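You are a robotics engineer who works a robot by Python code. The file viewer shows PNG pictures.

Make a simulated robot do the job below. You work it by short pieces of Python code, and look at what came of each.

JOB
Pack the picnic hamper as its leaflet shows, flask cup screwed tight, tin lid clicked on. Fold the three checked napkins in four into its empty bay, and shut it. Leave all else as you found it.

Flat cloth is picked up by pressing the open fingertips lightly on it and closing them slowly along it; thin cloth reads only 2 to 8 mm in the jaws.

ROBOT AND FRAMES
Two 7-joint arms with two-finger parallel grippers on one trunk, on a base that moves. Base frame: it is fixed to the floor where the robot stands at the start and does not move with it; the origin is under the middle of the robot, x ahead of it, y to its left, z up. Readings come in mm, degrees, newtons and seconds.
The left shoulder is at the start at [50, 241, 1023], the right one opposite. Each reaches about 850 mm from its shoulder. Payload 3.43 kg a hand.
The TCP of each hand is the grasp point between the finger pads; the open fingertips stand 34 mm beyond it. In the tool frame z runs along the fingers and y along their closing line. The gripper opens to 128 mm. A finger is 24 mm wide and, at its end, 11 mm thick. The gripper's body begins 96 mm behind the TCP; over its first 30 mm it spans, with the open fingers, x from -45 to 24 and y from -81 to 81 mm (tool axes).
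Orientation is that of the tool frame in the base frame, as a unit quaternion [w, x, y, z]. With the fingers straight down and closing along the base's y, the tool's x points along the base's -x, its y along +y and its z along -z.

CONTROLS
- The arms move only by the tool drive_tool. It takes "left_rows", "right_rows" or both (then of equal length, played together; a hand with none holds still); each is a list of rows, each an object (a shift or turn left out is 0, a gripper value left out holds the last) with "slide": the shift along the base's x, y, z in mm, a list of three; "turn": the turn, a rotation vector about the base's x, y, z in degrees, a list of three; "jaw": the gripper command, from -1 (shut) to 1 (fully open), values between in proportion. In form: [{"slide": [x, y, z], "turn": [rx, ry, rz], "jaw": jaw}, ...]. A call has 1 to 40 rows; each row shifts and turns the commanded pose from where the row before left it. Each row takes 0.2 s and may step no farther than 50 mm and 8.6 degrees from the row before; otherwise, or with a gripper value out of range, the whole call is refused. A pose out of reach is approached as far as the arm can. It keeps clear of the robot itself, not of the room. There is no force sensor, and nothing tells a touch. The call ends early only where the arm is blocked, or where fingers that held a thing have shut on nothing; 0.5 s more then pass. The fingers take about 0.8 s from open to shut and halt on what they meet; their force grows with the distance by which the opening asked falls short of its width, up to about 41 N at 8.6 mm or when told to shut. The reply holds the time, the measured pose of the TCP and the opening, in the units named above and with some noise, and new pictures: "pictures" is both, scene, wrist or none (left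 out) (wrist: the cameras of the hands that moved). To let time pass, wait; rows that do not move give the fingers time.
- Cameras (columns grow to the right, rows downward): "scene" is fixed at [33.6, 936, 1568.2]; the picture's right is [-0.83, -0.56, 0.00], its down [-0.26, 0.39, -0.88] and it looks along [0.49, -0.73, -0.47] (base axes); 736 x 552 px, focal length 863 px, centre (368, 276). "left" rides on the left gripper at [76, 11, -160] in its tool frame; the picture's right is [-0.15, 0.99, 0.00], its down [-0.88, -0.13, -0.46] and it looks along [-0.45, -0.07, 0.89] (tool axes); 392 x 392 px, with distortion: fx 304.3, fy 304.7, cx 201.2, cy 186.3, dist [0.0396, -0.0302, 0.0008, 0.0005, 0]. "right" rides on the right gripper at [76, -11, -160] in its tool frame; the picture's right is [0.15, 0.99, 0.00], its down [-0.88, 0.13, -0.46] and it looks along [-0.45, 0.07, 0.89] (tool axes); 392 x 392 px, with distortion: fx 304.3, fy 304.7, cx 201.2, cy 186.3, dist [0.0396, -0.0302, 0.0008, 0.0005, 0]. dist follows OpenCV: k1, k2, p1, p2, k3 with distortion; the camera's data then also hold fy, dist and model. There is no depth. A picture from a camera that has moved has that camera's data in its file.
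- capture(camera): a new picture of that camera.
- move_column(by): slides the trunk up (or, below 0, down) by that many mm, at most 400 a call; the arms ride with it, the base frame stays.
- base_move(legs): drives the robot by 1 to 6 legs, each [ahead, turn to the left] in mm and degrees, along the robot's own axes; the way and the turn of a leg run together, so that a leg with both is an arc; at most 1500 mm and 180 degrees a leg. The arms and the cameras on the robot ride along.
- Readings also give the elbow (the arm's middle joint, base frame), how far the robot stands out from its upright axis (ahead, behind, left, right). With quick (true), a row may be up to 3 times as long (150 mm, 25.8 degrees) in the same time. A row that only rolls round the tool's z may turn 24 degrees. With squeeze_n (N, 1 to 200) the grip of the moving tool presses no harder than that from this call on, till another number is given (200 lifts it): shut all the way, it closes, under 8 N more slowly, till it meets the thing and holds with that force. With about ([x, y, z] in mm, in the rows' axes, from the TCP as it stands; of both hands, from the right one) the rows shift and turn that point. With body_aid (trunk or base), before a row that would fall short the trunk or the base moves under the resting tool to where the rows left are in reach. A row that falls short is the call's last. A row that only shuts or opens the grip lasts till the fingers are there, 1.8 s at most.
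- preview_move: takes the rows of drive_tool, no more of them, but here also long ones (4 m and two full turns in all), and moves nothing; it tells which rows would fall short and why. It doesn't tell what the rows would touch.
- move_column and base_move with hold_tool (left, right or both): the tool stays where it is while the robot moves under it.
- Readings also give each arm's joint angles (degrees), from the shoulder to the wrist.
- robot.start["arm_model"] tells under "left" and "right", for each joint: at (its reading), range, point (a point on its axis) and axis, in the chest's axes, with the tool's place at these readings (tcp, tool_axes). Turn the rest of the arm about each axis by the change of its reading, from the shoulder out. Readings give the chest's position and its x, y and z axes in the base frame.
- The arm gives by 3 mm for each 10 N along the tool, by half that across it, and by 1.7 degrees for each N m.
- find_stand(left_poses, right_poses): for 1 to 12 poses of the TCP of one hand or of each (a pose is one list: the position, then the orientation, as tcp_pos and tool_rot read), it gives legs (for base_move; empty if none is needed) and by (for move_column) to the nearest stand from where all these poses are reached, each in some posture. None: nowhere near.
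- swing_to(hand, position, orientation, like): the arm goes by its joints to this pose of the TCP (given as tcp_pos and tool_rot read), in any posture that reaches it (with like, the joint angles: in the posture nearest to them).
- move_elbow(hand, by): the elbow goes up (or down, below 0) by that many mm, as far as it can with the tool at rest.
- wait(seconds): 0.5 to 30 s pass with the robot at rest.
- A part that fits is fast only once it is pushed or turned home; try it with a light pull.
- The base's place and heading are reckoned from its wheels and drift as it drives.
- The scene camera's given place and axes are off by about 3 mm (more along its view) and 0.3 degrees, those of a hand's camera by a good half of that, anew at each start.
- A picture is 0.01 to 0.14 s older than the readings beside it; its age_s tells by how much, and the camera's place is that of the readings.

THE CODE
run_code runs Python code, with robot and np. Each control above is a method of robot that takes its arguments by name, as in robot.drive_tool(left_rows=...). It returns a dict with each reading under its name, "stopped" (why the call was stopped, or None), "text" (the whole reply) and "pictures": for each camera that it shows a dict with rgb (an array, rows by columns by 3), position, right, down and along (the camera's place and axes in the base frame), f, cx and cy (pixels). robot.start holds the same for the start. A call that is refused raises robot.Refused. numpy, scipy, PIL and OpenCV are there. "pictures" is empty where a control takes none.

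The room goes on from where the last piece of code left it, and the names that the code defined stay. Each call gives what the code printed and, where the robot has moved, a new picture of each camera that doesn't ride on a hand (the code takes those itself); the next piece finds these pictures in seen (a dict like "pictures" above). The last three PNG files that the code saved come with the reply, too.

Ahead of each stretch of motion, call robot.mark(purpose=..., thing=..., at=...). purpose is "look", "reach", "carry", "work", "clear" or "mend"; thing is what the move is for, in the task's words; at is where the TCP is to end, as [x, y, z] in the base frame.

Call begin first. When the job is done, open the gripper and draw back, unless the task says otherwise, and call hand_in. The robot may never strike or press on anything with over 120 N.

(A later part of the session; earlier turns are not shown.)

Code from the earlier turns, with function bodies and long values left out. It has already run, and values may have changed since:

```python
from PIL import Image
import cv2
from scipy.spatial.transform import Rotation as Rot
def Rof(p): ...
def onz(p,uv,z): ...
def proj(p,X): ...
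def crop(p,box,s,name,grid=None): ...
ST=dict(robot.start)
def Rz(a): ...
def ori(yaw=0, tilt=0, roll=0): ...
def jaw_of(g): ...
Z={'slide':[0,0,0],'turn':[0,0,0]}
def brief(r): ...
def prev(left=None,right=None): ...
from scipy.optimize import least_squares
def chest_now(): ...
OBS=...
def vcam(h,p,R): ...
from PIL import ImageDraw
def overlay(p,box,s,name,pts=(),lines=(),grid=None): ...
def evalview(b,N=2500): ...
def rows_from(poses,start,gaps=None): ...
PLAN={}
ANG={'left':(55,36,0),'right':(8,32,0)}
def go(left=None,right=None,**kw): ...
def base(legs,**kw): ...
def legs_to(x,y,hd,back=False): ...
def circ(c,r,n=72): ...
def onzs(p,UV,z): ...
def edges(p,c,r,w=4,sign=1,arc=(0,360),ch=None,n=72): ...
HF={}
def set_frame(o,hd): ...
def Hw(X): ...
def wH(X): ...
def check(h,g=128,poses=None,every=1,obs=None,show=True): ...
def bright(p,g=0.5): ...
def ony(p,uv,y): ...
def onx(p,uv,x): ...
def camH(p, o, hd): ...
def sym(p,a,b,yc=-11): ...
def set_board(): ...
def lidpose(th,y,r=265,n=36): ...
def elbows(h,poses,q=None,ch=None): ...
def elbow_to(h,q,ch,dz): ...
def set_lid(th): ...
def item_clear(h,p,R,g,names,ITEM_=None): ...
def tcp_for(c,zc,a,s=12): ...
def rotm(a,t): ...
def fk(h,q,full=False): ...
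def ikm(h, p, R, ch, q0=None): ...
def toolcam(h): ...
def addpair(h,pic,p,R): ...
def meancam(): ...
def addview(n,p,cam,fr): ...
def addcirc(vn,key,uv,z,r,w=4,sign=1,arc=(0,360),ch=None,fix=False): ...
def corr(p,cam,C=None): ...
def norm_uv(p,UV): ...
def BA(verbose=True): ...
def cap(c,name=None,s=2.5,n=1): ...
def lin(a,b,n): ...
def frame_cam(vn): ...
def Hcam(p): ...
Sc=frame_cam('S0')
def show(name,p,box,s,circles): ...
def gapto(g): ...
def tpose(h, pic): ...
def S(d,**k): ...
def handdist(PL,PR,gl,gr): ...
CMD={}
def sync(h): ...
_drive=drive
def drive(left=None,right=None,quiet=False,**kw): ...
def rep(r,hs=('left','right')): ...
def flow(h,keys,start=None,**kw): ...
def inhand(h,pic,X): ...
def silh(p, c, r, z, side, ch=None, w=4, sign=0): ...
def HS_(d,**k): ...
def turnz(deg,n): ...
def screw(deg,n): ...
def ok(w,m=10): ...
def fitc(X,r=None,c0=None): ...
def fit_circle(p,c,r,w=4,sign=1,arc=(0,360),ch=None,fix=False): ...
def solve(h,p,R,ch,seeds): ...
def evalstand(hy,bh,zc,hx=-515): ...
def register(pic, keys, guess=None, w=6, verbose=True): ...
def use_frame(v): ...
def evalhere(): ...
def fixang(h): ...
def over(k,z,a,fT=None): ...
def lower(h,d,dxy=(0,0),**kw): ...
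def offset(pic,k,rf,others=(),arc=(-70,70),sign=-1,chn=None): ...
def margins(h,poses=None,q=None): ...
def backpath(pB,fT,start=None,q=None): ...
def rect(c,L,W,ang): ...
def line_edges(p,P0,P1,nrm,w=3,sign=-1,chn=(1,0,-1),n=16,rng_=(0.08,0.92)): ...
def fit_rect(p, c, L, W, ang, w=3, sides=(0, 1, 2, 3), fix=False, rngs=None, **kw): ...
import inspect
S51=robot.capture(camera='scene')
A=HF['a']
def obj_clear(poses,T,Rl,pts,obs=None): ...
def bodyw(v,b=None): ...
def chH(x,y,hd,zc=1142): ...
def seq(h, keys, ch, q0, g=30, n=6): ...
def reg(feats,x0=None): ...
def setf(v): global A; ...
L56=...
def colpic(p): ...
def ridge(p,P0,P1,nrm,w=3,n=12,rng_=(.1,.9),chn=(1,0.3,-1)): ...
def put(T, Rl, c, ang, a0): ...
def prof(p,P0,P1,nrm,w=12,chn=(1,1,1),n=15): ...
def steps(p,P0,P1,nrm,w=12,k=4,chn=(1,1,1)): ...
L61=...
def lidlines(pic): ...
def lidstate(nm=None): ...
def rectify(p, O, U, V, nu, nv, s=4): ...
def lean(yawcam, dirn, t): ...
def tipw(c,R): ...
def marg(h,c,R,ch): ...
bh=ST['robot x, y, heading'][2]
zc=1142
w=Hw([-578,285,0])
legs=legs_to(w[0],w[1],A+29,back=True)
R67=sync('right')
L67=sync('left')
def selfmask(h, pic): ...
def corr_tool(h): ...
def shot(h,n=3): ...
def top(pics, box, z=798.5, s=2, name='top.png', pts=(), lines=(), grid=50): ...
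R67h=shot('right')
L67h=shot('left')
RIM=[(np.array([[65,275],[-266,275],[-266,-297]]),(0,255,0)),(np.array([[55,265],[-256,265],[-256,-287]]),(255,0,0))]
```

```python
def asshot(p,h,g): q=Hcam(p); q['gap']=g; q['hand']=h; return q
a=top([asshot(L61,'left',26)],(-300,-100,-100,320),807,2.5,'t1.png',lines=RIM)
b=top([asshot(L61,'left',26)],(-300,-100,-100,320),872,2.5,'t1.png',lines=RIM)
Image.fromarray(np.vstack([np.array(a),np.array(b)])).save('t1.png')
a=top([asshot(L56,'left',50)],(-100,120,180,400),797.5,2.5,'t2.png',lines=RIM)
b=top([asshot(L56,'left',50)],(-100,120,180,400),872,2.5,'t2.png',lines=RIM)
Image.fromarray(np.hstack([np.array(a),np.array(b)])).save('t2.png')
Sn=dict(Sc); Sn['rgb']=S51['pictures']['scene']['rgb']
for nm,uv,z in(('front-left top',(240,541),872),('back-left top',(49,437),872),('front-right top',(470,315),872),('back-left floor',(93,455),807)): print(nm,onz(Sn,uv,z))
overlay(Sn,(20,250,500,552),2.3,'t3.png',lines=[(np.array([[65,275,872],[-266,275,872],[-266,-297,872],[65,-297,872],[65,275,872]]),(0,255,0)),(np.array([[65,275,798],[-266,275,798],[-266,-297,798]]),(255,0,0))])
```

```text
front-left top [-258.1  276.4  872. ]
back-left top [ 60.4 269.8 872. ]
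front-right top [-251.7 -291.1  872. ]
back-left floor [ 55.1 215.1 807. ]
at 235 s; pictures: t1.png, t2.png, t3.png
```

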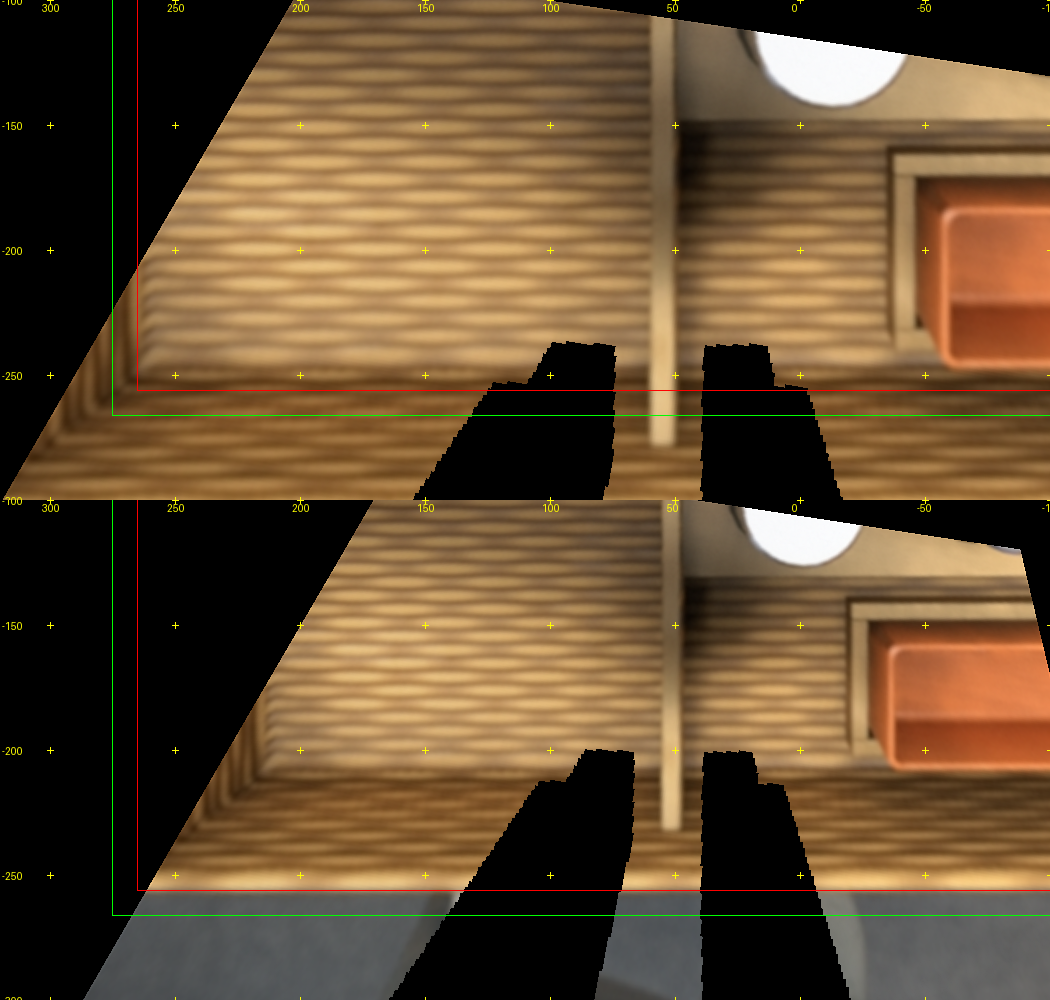

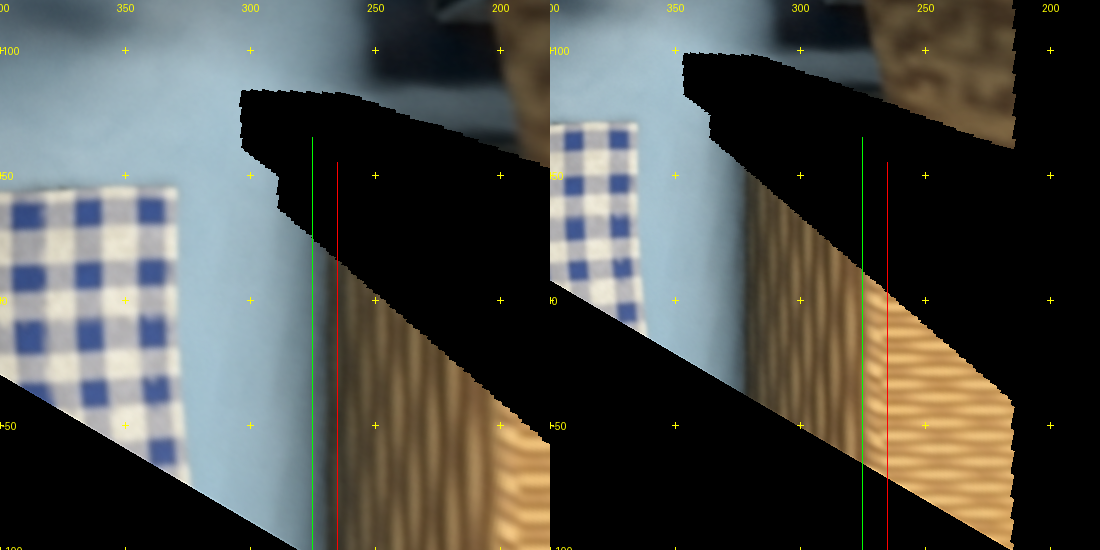

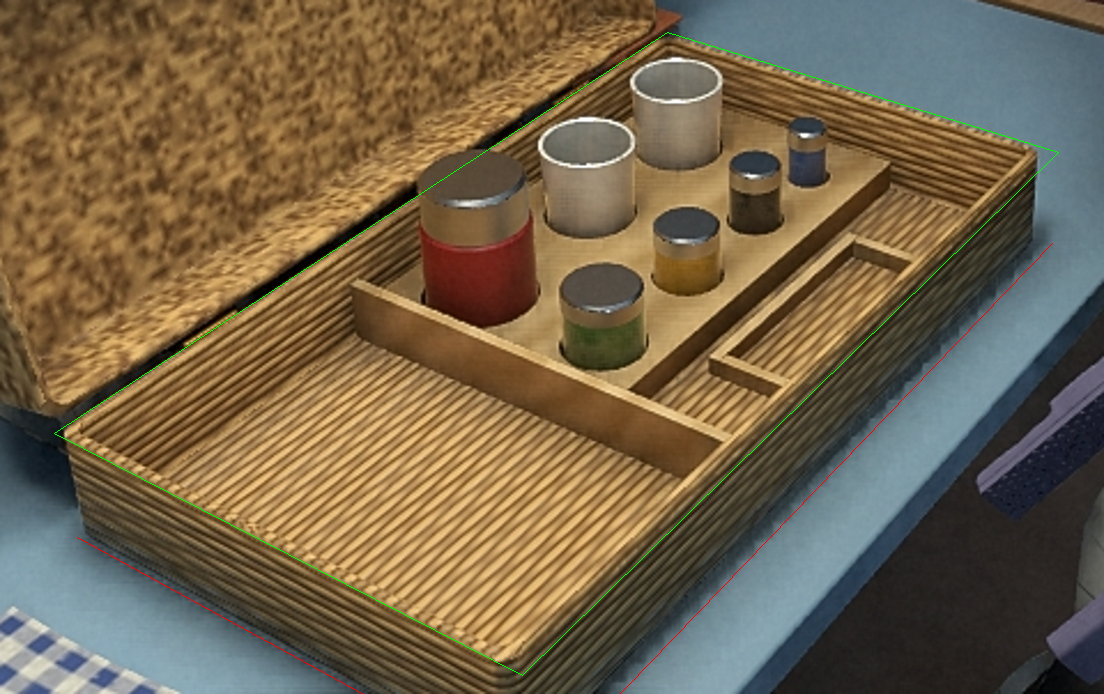

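```python
def reglines(obs):
    # obs: [(point in present H, axis, true value)]
    W=[(Hw([*P,0])[:2],k,v) for P,k,v in obs]
    s=least_squares(lambda u:np.array([(Rz(-u[2])[:2,:2]@(w-u[:2]))[k]-v for w,k,v in W]),[*HF['o'][:2],HF['a']]); print('frame',s.x.round(2),s.fun.round(1)); return s.x
def setf(v):
    global A
    use_frame(v); OBS['wall']=(Hw([452,222,1000]),HF['R'],np.array([100,2000,1000.])); A=HF['a']; OBS['front']=(Hw([-253,-11,835]),HF['R'],np.array([4,286,37.]))
setf(reglines([((-95,286),1,269.3),((-205,284),1,269.3),((-248.5,265),0,-257),((-246.5,175),0,-257)]))
print(wH([*ST['robot x, y, heading'][:2],0]),ST['robot x, y, heading'][2]-A)
ANG['right']=(-13.4,0,180); fixang('right'); print(ANG)
aF={'left':(A,0,-180),'right':(A,0,180)}
rl=flow('left',[(Hw([-235,492,960]),aF['left'])],n=8,gap=60); rr=flow('right',[(Hw([-110,420,985]),(A-6,0,180)),(Hw([5,488,960]),aF['right'])],n=8,gap=60)
w1=check('left',60); w2=check('right',60); print(handdist(PLAN['left'],PLAN['right'],60,60),margins('left'),margins('right')); r=prev(rl,rr)
if ok(w1,15) and ok(w2,15) and 'every row' in r['text']:
    robot.mark(purpose='reach',thing='blue checked napkin',at=Hw([20,492,832]).tolist())
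    go(rl,rr); L68=shot('left'); R68=shot('right')
    top([L68,R68],(-340,120,270,730),798.5,2.2,'t2.png')
```

```text
frame [791.6 184.4   1.5] [-0.1  0.1 -0.1  0.1]
[-584.3  281.7    0. ] 26.02370707071605
{'left': (np.float64(46.055333077767834), np.float64(-12.19547529051507), np.float64(-180.55107350569943)), 'right': (np.float64(-9.03150112387621), np.float64(-0.1346356830409468), np.float64(184.36734663702134))}
left n 8 {'lid': (311, 7), 'table': (128, 7), 'wall': (485, 6), 'handle': (500, 7), 'board': (423, 7), 'div': (399, 7), 'back': (333, 7), 'front': (184, 7), 'insert': (418, 7), 'leftw': (184, 7), 'rightw': (722, 7)} q [ 89.8  19.5 -80.  101.9 -88.2  99.8  56.7]
right n 8 {'lid': (153, 7), 'table': (128, 7), 'wall': (245, 7), 'handle': (232, 0), 'board': (265, 7), 'div': (256, 0), 'back': (184, 6), 'front': (119, 0), 'insert': (285, 0), 'leftw': (97, 0), 'rightw': (412, 0)} q [ 93.9  -0.7 -84.8  32.  -92.3  96.   58.7]
[40, 42, 36, 31, 39, 44, 66, 93] ([15, 14, 14, 13, 13, 14, 14, 15], array([ 89.8,  19.5, -80. , 101.9, -88.2,  99.8,  56.7])) ([14, 14, 14, 15, 16, 16, 18, 19], array([ 93.9,  -0.7, -84.8,  32. , -92.3,  96. ,  58.7]))
every row is in reach
t 236.7 stopped: None
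  left H [-234.9  492.9  959.4] dev [ 0.1  0.9 -0.6] rot dev [ 0.1 -0.1 -0.1] gap 59.9 q [92.3, 20.1, -83.1, 102.2, -86.4, 97.1, 56.4] elb [-416.   729.6 1157. ]
  right H [  4.2 487.2 960.4] dev [-0.8 -0.8  0.4] rot dev [-0.   0.3 -0.2] gap 60.2 q [94.0, -0.8, -84.9, 31.6, -91.9, 96.2, 58.6] elb [-167.5  244.  1166. ]
at 237 s; pictures: scene, t2.png
```

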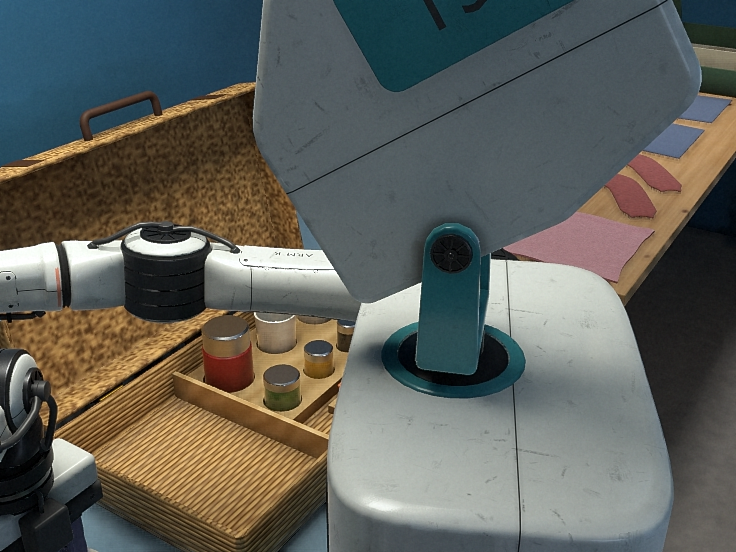

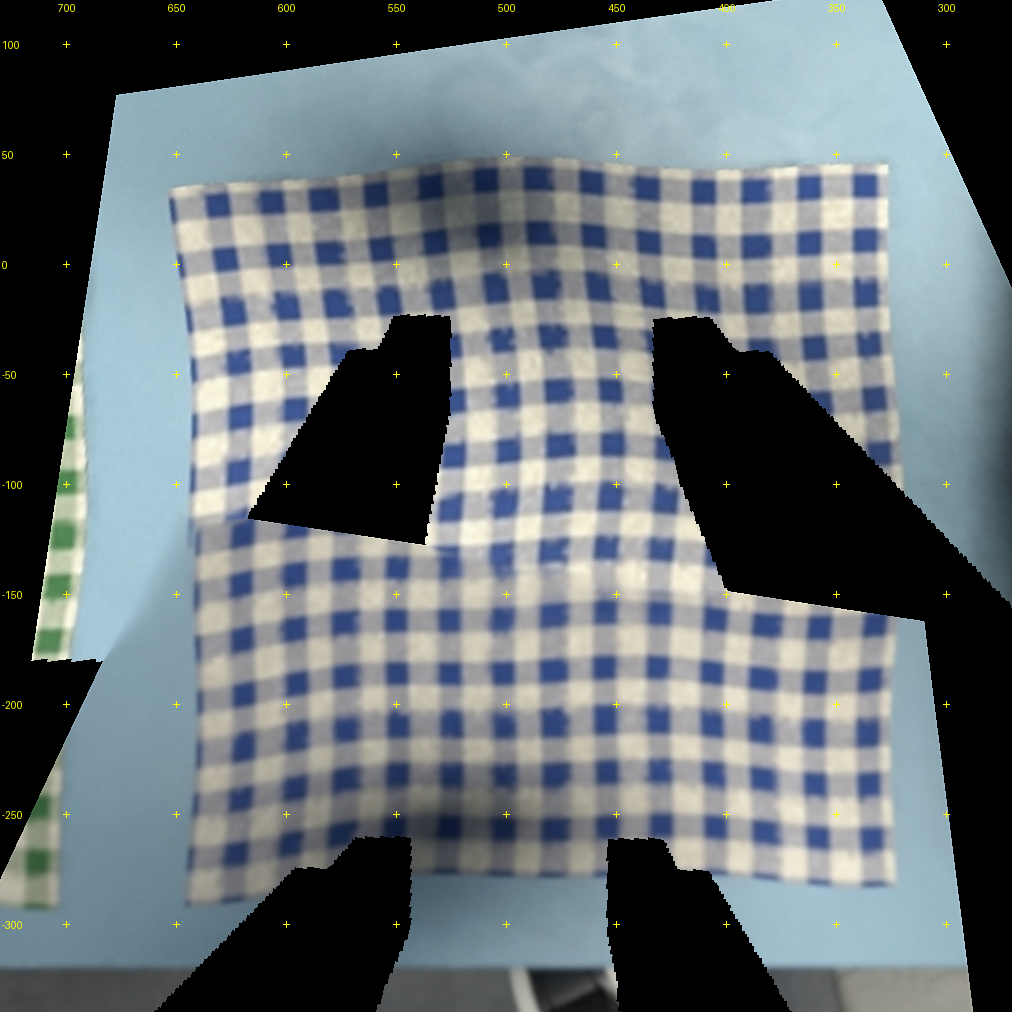

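```python
ch=chest_now()
for t in(0,3,5,7):
    print(t,[marg('right',c,lean(0,0,t),ch) for c in([26,490,798],[26,520,975],[26,335,805])])
print([marg('left',c,lean(0,0,0),ch) for c in([-256,484,798],[-256,520,975],[-256,345,805],[-256,325,805])])
print(robot.start['text'][-900:] if 'text' in robot.start else '')
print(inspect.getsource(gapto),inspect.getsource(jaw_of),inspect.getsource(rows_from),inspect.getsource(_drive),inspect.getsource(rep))
```

```text
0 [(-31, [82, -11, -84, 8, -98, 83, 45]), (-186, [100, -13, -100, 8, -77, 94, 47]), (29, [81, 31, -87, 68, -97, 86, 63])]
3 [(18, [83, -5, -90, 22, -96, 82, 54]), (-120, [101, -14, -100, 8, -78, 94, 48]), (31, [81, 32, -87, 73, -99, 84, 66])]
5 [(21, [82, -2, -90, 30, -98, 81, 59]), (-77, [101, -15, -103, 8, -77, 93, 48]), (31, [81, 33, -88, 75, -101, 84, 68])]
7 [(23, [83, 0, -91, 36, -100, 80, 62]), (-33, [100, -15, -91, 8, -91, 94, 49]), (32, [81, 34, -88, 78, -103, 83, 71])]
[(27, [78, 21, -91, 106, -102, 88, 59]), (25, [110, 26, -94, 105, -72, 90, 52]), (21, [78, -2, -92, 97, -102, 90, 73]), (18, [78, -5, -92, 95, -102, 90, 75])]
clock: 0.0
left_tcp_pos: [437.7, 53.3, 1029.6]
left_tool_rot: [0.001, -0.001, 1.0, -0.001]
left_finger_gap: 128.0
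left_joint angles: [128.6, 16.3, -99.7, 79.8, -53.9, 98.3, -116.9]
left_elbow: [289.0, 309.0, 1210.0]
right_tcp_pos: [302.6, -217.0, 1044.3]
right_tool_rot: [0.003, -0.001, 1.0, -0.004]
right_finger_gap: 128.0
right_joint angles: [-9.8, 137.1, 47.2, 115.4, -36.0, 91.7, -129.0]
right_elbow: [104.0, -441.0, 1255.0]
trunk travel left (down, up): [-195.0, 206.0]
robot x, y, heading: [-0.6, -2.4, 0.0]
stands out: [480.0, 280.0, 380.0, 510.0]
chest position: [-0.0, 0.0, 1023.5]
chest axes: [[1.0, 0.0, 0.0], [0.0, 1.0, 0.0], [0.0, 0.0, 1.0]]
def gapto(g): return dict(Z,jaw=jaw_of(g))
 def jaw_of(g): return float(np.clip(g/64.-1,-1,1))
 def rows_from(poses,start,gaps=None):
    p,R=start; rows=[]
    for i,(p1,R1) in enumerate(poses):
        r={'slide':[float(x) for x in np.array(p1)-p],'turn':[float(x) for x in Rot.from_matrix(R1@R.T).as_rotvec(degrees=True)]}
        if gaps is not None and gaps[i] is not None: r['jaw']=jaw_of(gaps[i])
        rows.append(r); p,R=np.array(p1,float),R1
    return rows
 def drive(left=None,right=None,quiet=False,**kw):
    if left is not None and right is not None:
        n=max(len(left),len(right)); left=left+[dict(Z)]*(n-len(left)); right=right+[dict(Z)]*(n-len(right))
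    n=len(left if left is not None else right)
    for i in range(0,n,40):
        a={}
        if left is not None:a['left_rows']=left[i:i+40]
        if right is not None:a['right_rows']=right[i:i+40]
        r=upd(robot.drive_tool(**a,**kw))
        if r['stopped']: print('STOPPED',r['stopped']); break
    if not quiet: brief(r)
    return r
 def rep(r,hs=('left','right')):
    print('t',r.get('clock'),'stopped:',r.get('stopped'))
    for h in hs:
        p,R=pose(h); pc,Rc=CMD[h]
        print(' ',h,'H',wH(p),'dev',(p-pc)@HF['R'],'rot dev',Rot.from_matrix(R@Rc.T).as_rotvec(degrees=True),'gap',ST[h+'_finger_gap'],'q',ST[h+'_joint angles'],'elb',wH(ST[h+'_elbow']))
at 237 s; pictures: none, as the robot has not moved
```

```python
def tip(c,a): return Hw(c)-34*ori(*a)[:,2]
def devs(hs=('left','right')):
    o={}
    for h in hs:
        pic=cap(h); p,R=tpose(h,pic); d=HF['R'].T@(p-CMD[h][0]); o[h]=d
        print(h,'tip',wH(p+34*R[:,2]).round(1),'dev',d.round(2),'rot',Rot.from_matrix(R@CMD[h][1].T).as_rotvec(degrees=True).round(2),'gap',ST[h+'_finger_gap'])
    return o
d0=devs()
aF={'left':(A+1,0,-180),'right':(A+1,3,180)}
cL=np.array([-257,484,799.]);cR=np.array([27,490,799.]); G=54
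rl=flow('left',[(tip(cL+[2,1,30],aF['left']),aF['left']),(tip(cL+[0,0,4],aF['left']),aF['left'])],n=6,gap=G)+[S([0,0,-2.5]),S([0,0,-1.5])]
rr=flow('right',[(tip(cR+[-3,0,30],aF['right']),aF['right']),(tip(cR+[0,0,4],aF['right']),aF['right'])],n=6,gap=G)+[S([0,0,-2.5]),S([0,0,-1.5])]
r=prev(rl,rr)
if 'every row' in r['text']:
    go(rl,rr); d1=devs(); L69=shot('left'); R69=shot('right')
    Image.fromarray(np.hstack([cv2.resize(p['rgb'],None,fx=1.6,fy=1.6,interpolation=cv2.INTER_CUBIC) for p in(L69,R69)])).save('lr.png')
```

```text
left tip [-234.7  491.9  925.7] dev [ 0.3 -0.  -0.3] rot [-0.  -0.1 -0.1] gap 59.9
right tip [  4.5 487.2 926.4] dev [-0.3 -0.7  0.4] rot [-0.1  0.3 -0.2] gap 60.2
every row is in reach
t 238.5 stopped: None
  left H [-257.4  484.6  835.4] dev [-0.4  0.6  2.4] rot dev [ 0.1 -0.3 -0.1] gap 53.8 q [80.4, 21.5, -92.8, 106.7, -100.6, 86.5, 60.8] elb [-424.9  732.8 1092. ]
  right H [ 24.5 489.3 838.8] dev [-0.8 -0.7  5.8] rot dev [ 0.1  0.1 -0.3] gap 54.0 q [83.0, -5.0, -89.0, 22.1, -96.4, 82.4, 52.7] elb [-181.   262.4 1106. ]
left tip [-257.   483.6  801.8] dev [-0.1 -0.4  2.8] rot [-0.  -0.2 -0.1] gap 53.8
right tip [ 26.7 489.4 805. ] dev [-0.3 -0.7  6. ] rot [ 0.   0.1 -0.2] gap 54.0
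at 239 s; pictures: scene, lr.png
```

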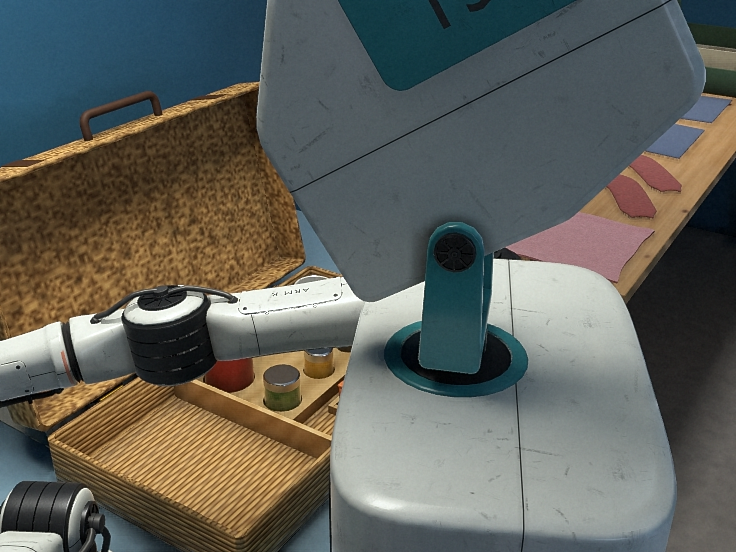

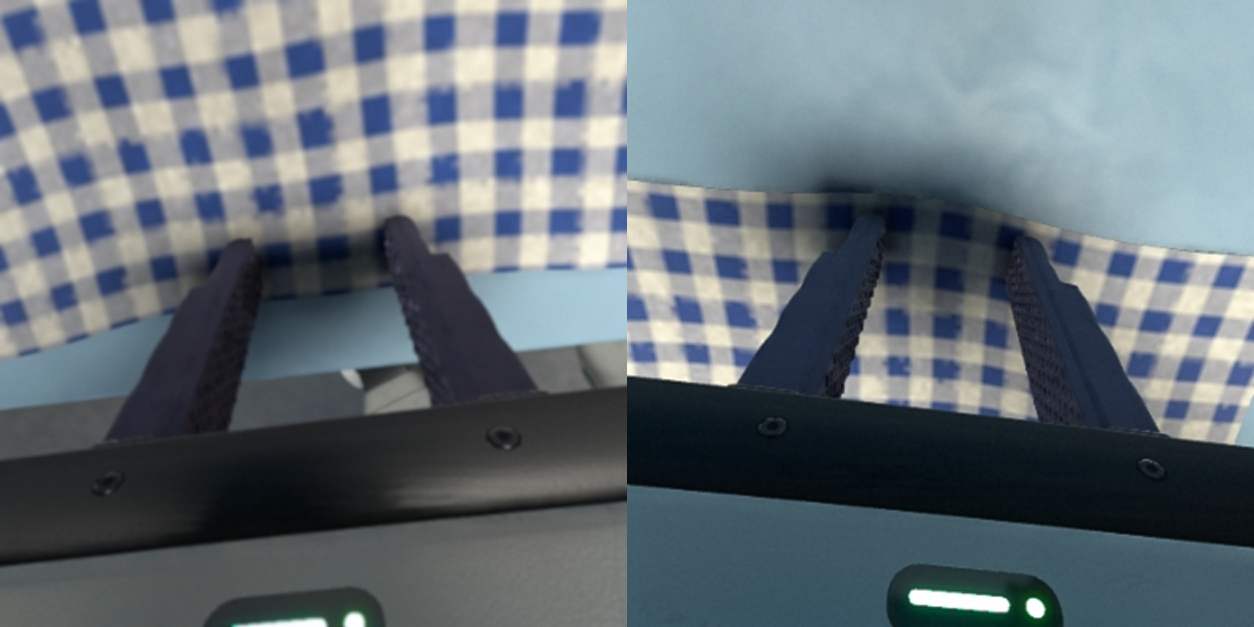

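```python
def LR(name='lr.png',f=1.6):
    l=shot('left'); r=shot('right')
    Image.fromarray(np.hstack([cv2.resize(p['rgb'],None,fx=f,fy=f,interpolation=cv2.INTER_CUBIC) for p in(l,r)])).save(name); return l,r
robot.mark(purpose='work',thing='blue checked napkin',at=CMD['right'][0].tolist())
cl=[gapto(g) for g in(47,40,33,26,19,13)]+[{'jaw':-1}]
drive([S([0,0,0.8])]+cl,[S([0,0,3.4])]+cl)
d2=devs(); L70,R70=LR()
```

```text
t 241.8 stopped: None
  left H [-257.   484.8  835.4] dev [-0.   0.8  1.6] rot dev [ 0.  -0.5 -0.1] gap 2.0 q [80.4, 21.6, -92.7, 106.9, -100.7, 86.4, 60.8] elb [-425.9  733.9 1092. ]
  right H [ 24.5 490.4 838.9] dev [-0.7  0.4  2.5] rot dev [0.2 0.  0.3] gap 2.0 q [83.0, -4.8, -89.0, 22.7, -96.3, 82.3, 52.6] elb [-180.   261.4 1106. ]
left tip [-256.7  483.8  801.8] dev [ 0.1 -0.1  2. ] rot [-0.1 -0.4 -0.1] gap 2.0
right tip [ 26.9 490.6 805.1] dev [-0.1  0.4  2.7] rot [0.2 0.  0.2] gap 2.0
at 242 s; pictures: scene, lr.png
```

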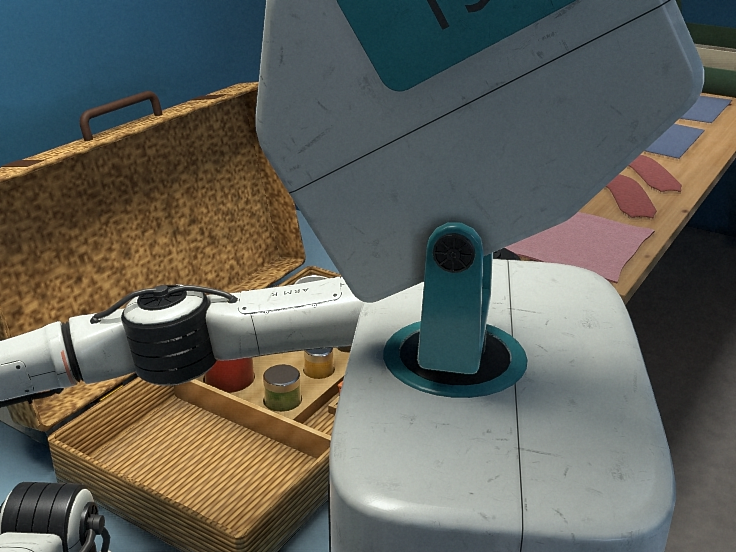

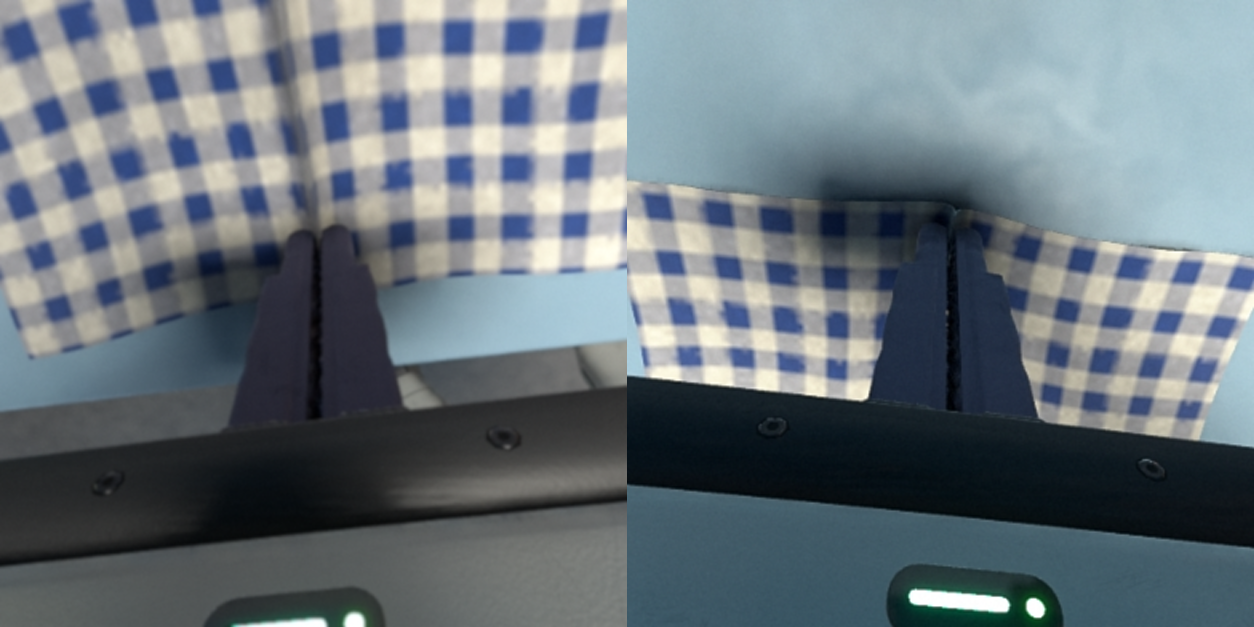

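```python
top([L70,R70],(-340,120,270,730),800.5,2,'t2.png')
Image.fromarray(np.hstack([cv2.resize(bright(p,.7)['rgb'][b[1]:b[3],b[0]:b[2]],None,fx=4,fy=4,interpolation=cv2.INTER_CUBIC) for p,b in((L70,(130,0,260,220)),(R70,(140,60,270,280)))])).save('z.png')
```

```text
at 242 s; pictures: t2.png, z.png
```

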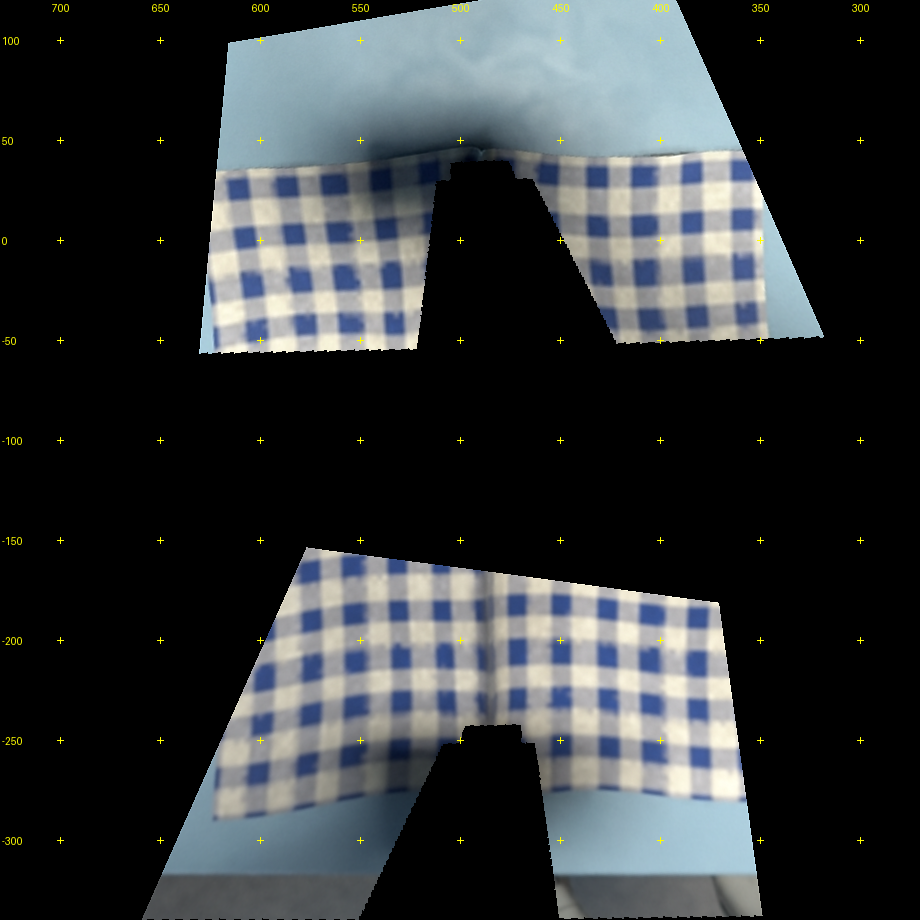

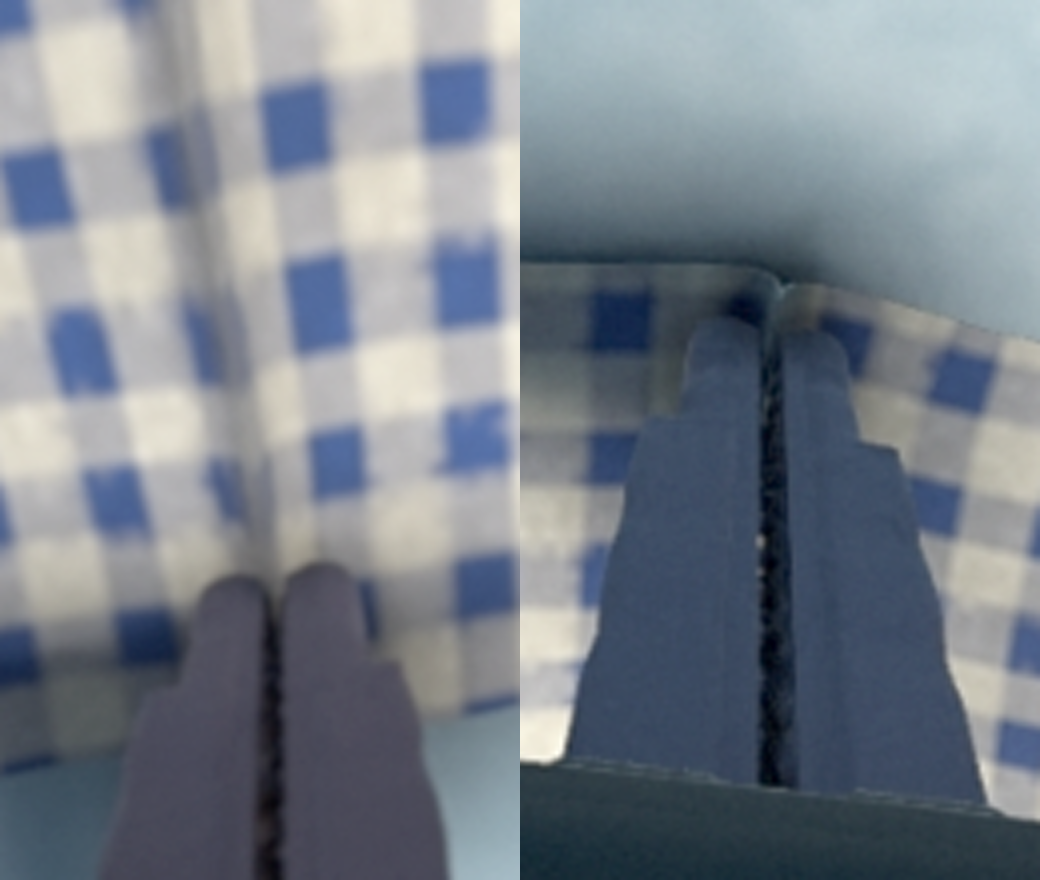

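```python
aF={'left':(A+1,0,-180),'right':(A+1,7,180)}
def both(keysL,keysR,n=None,step=35,gap=None):
    rl=flow('left',keysL,step=step,gap=gap); rr=flow('right',keysR,step=step,gap=gap); n=max(len(rl),len(rr),n or 1)
    return flow('left',keysL,step=step,gap=gap,n=n),flow('right',keysR,step=step,gap=gap,n=n)
def K(c,a): return (tip(np.array(c,float),a),a)
rl,rr=both([K([-259,484,830],aF['left']),K([-274,492,950],aF['left'])],[K([25,490,833],(A+1,4,180)),K([10,498,953],aF['right'])],step=22)
r=prev(rl,rr)
if 'every row' in r['text']:
    robot.mark(purpose='work',thing='blue checked napkin',at=PLAN['right'][-1][0].tolist())
    go(rl,rr); L71,R71=LR()
```

```text
every row is in reach
t 243.7 stopped: None
  left H [-273.6  493.5  983.5] dev [ 0.4  1.5 -0.5] rot dev [-0.   0.1 -0.1] gap 2.0 q [93.8, 23.8, -79.7, 110.4, -82.4, 99.9, 62.6] elb [-430.6  744.  1166. ]
  right H [  5.6 497.  986.3] dev [-0.3 -1.  -0.4] rot dev [-0.   0.3  0. ] gap 2.0 q [96.9, 1.0, -86.6, 40.1, -94.3, 94.6, 63.7] elb [-164.7  235.  1181. ]
at 245 s; pictures: scene, lr.png
```

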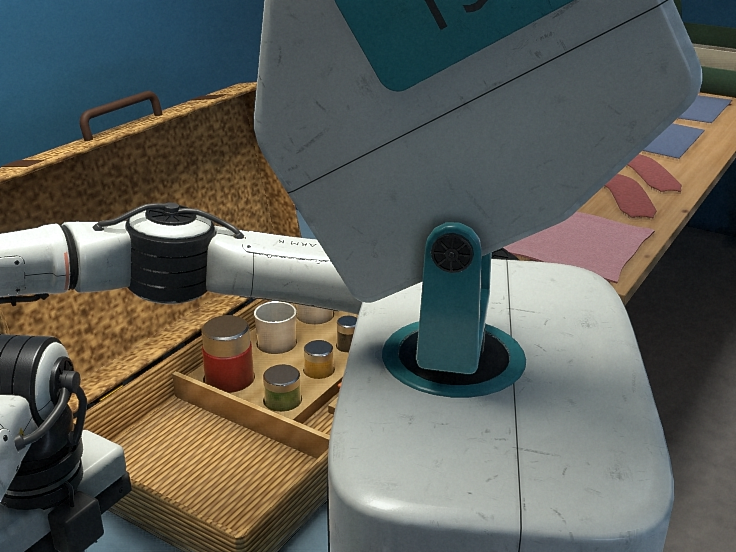

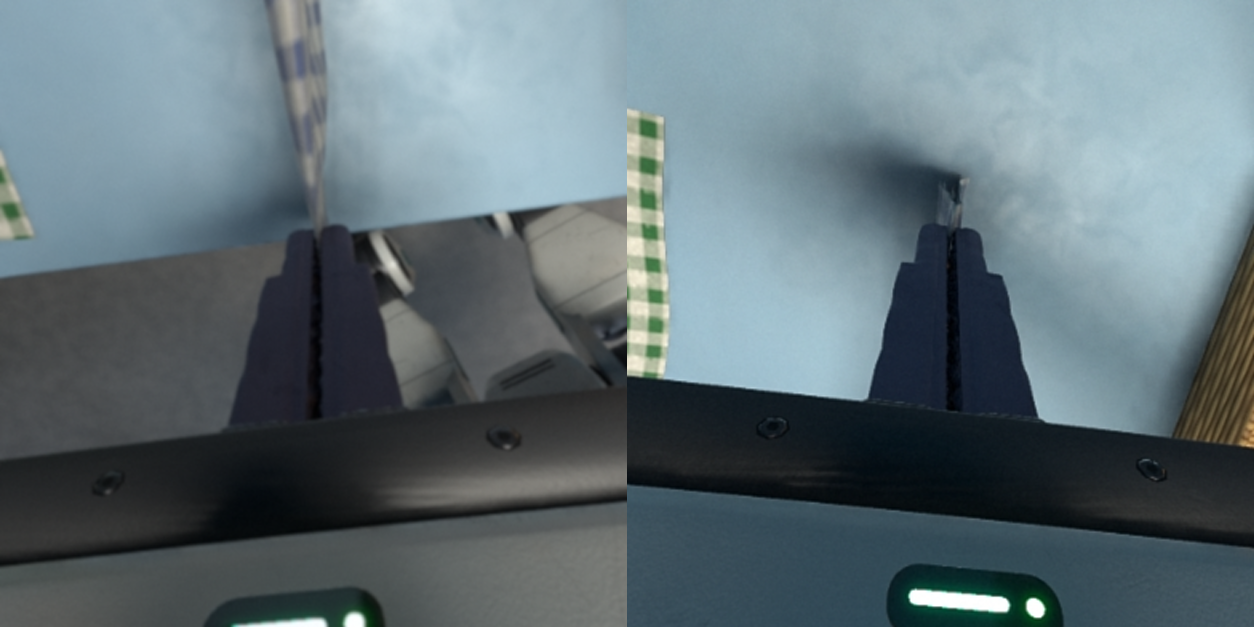

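```python
aL=(A,0,-180);aR=(A,5,180)
path=[(0.0,950),(0.17,936),(0.45,908),(0.74,868),(0.93,830),(1.0,810)]
kl=[K([-274+12*min(1,s*4),492-s*150,z],aL) for s,z in path[1:]]; kr=[K([10+12*min(1,s*4),498-s*154,z+3],aR) for s,z in path[1:]]
rl,rr=both(kl,kr,step=20)
w1=check('left',3);w2=check('right',3); r=prev(rl,rr)
if 'every row' in r['text']:
    robot.mark(purpose='work',thing='blue checked napkin',at=PLAN['right'][-1][0].tolist())
    go(rl,rr); L72,R72=LR(); top([L72,R72],(-340,120,250,600),802,2,'t2.png')
```

```text
left n 11 {'lid': (254, 10), 'table': (13, 10), 'wall': (512, 3), 'handle': (433, 9), 'board': (346, 10), 'div': (221, 10), 'back': (252, 10), 'front': (49, 10), 'insert': (255, 10), 'leftw': (49, 10), 'rightw': (552, 10)} q [ 81.9  -1.9 -94.4  98.8 -98.6  87.2  75.4]
right n 11 {'lid': (50, 10), 'table': (14, 10), 'wall': (245, 3), 'handle': (223, 9), 'board': (131, 10), 'div': (210, 10), 'back': (55, 10), 'front': (198, 10), 'insert': (231, 10), 'leftw': (50, 10), 'rightw': (379, 10)} q [ 83.4  32.2 -90.4  75.3 -99.2  83.   69.8]
every row is in reach
t 247.7 stopped: None
  left H [-262.   343.2  843.3] dev [ 0.   1.2 -0.7] rot dev [ 0.2 -0.3 -0.1] gap 2.0 q [81.8, -1.8, -94.4, 99.1, -99.1, 87.3, 75.5] elb [-357.6  627.1 1097. ]
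  right H [ 18.8 343.  846.6] dev [-0.2 -1.  -0.3] rot dev [ 0.2  0.1 -0.2] gap 2.0 q [83.1, 32.5, -90.0, 75.6, -99.3, 83.0, 69.8] elb [-125.9   69.9 1110. ]
at 248 s; pictures: scene, lr.png, t2.png
```

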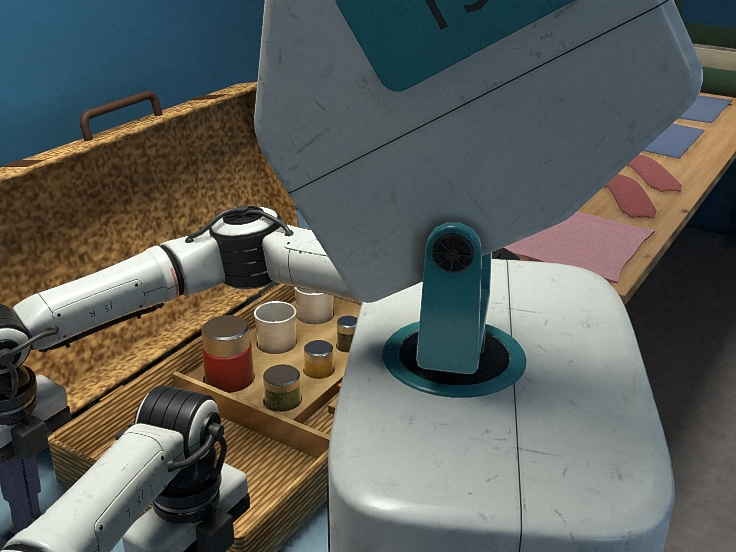

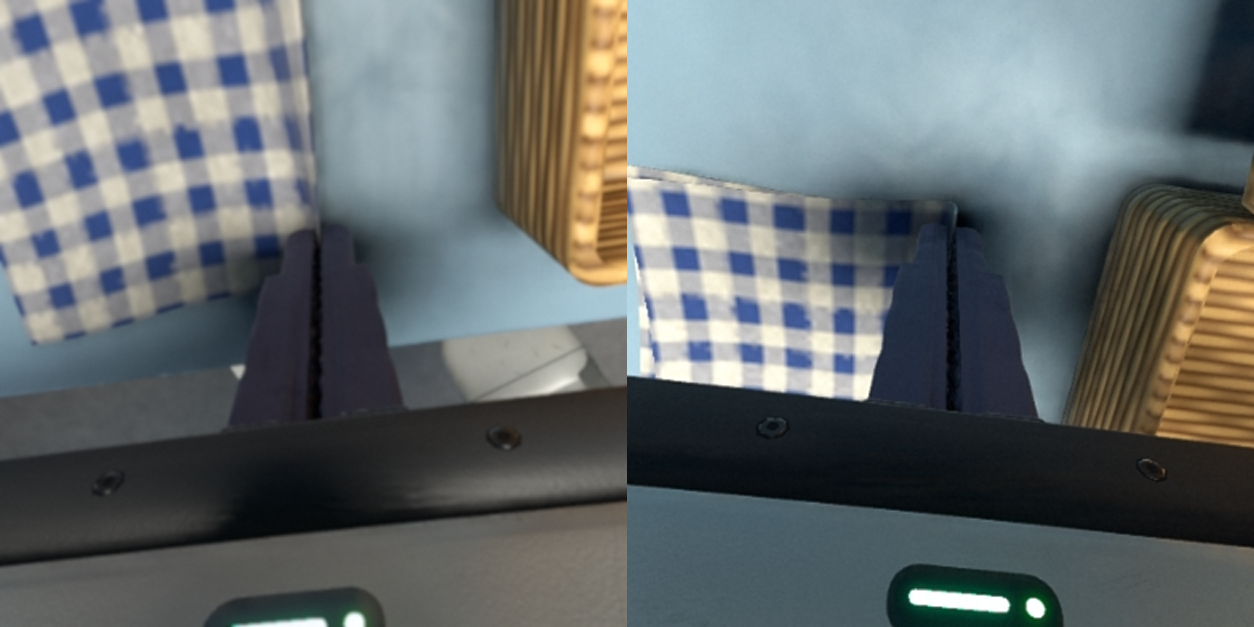

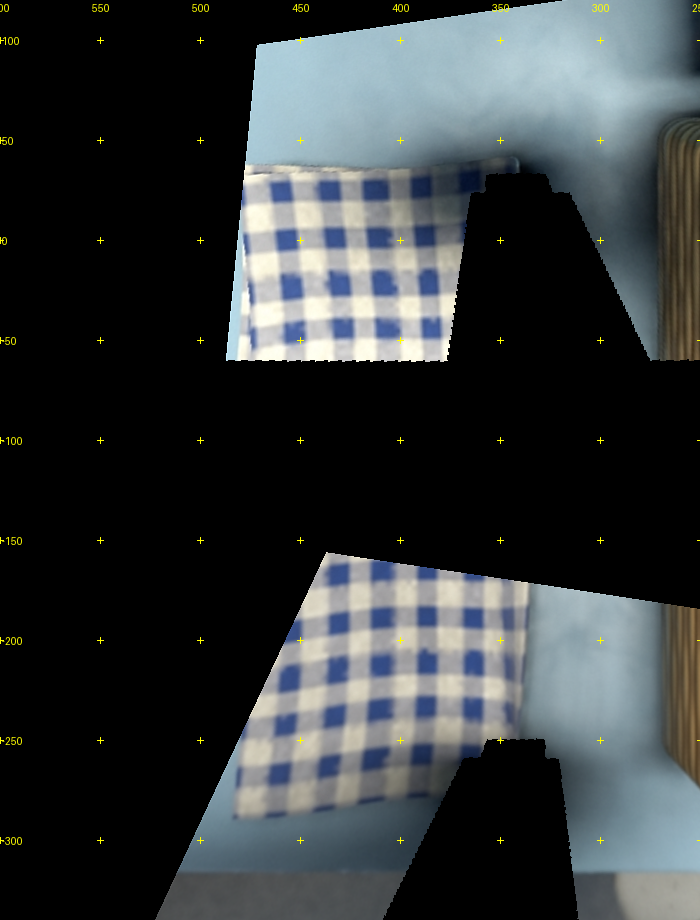

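```python
aL2=(A+85,0,-180);aR2=(A-50,0,180)
kl=[K([-262,322,820],aL),K([-255,325,870],(A+5,0,-180)),K([-205,440,915],(A+50,0,-180)),K([-135,485,925],aL2)]
kr=[K([22,324,823],aR),K([15,325,873],(A-3,3,180)),K([-45,320,915],(A-25,0,180)),K([-115,315,925],aR2)]
rl,rr=both(kl,kr,step=30)
w1=check('left',26);w2=check('right',26); print(handdist(PLAN['left'],PLAN['right'],26,26),margins('left'),margins('right'))
rl=[gapto(26),dict(Z)]+rl; rr=[gapto(26),dict(Z)]+rr
for r_ in(rl,rr):
    for x in r_[7:]: x['jaw']=jaw_of(54)
r=prev(rl,rr)
```

```text
left n 13 {'lid': (241, 12), 'table': (27, 0), 'wall': (404, 12), 'handle': (406, 2), 'board': (349, 0), 'div': (210, 0), 'back': (257, 0), 'front': (17, 0), 'insert': (246, 0), 'leftw': (17, 0), 'rightw': (535, 0)} q [ 92.1   5.8 -83.1  72.9 -90.1  97.4 126.3]
right n 13 {'lid': (33, 4), 'table': (21, 0), 'wall': (244, 1), 'handle': (207, 3), 'board': (111, 0), 'div': (210, 0), 'back': (31, 0), 'front': (125, 12), 'insert': (227, 0), 'leftw': (20, 1), 'rightw': (364, 12)} q [ 92.6  42.5 -83.6 106.7 -85.8  97.2 140.5]
[123, 121, 114, 103, 93, 98, 84, 70, 61, 47, 54, 50, 70] ([18, 18, 18, 20, 19, 19, 18, 18, 18, 18, 17, 17, 18], array([ 92.1,   5.8, -83.1,  72.9, -90.1,  97.4, 126.3])) ([31, 29, 27, 24, 22, 20, 19, 19, 18, 18, 18, 18, 18], array([ 92.6,  42.5, -83.6, 106.7, -85.8,  97.2, 140.5]))
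every row is in reach
at 248 s; pictures: scene
```

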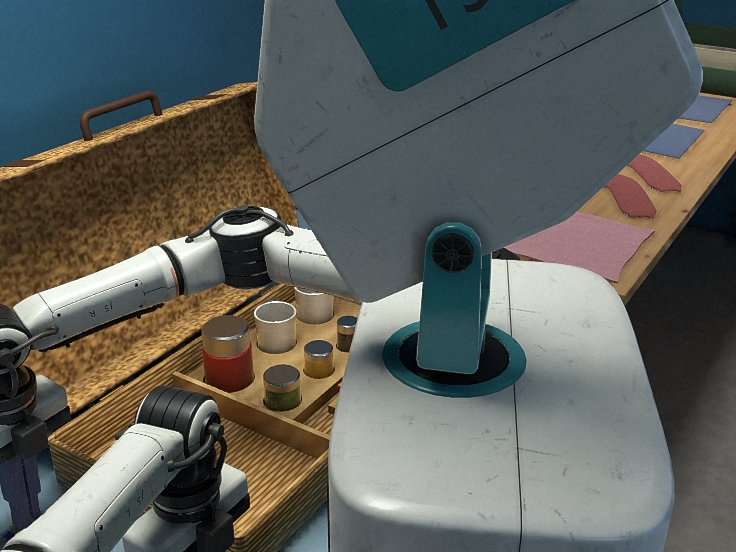

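```python
robot.mark(purpose='clear',thing='blue checked napkin',at=PLAN['right'][-1][0].tolist())
go(rl,rr); L73,R73=LR(); top([L73,R73],(-340,100,250,560),802,2.2,'t2.png')
```

```text
t 251.6 stopped: None
  left H [-135.1  485.8  958.2] dev [-0.1  0.8 -0.8] rot dev [0.  0.3 0. ] gap 54.0 q [92.3, 5.7, -83.5, 72.6, -89.7, 97.3, 126.1] elb [-371.6  666.4 1157. ]
  right H [-115.7  314.6  958.7] dev [-0.7 -0.4 -0.3] rot dev [-0.  -0.1 -0.1] gap 54.0 q [91.9, 42.5, -82.7, 107.0, -86.3, 97.7, 140.8] elb [-132.3   17.  1153. ]
at 252 s; pictures: scene, lr.png, t2.png
```

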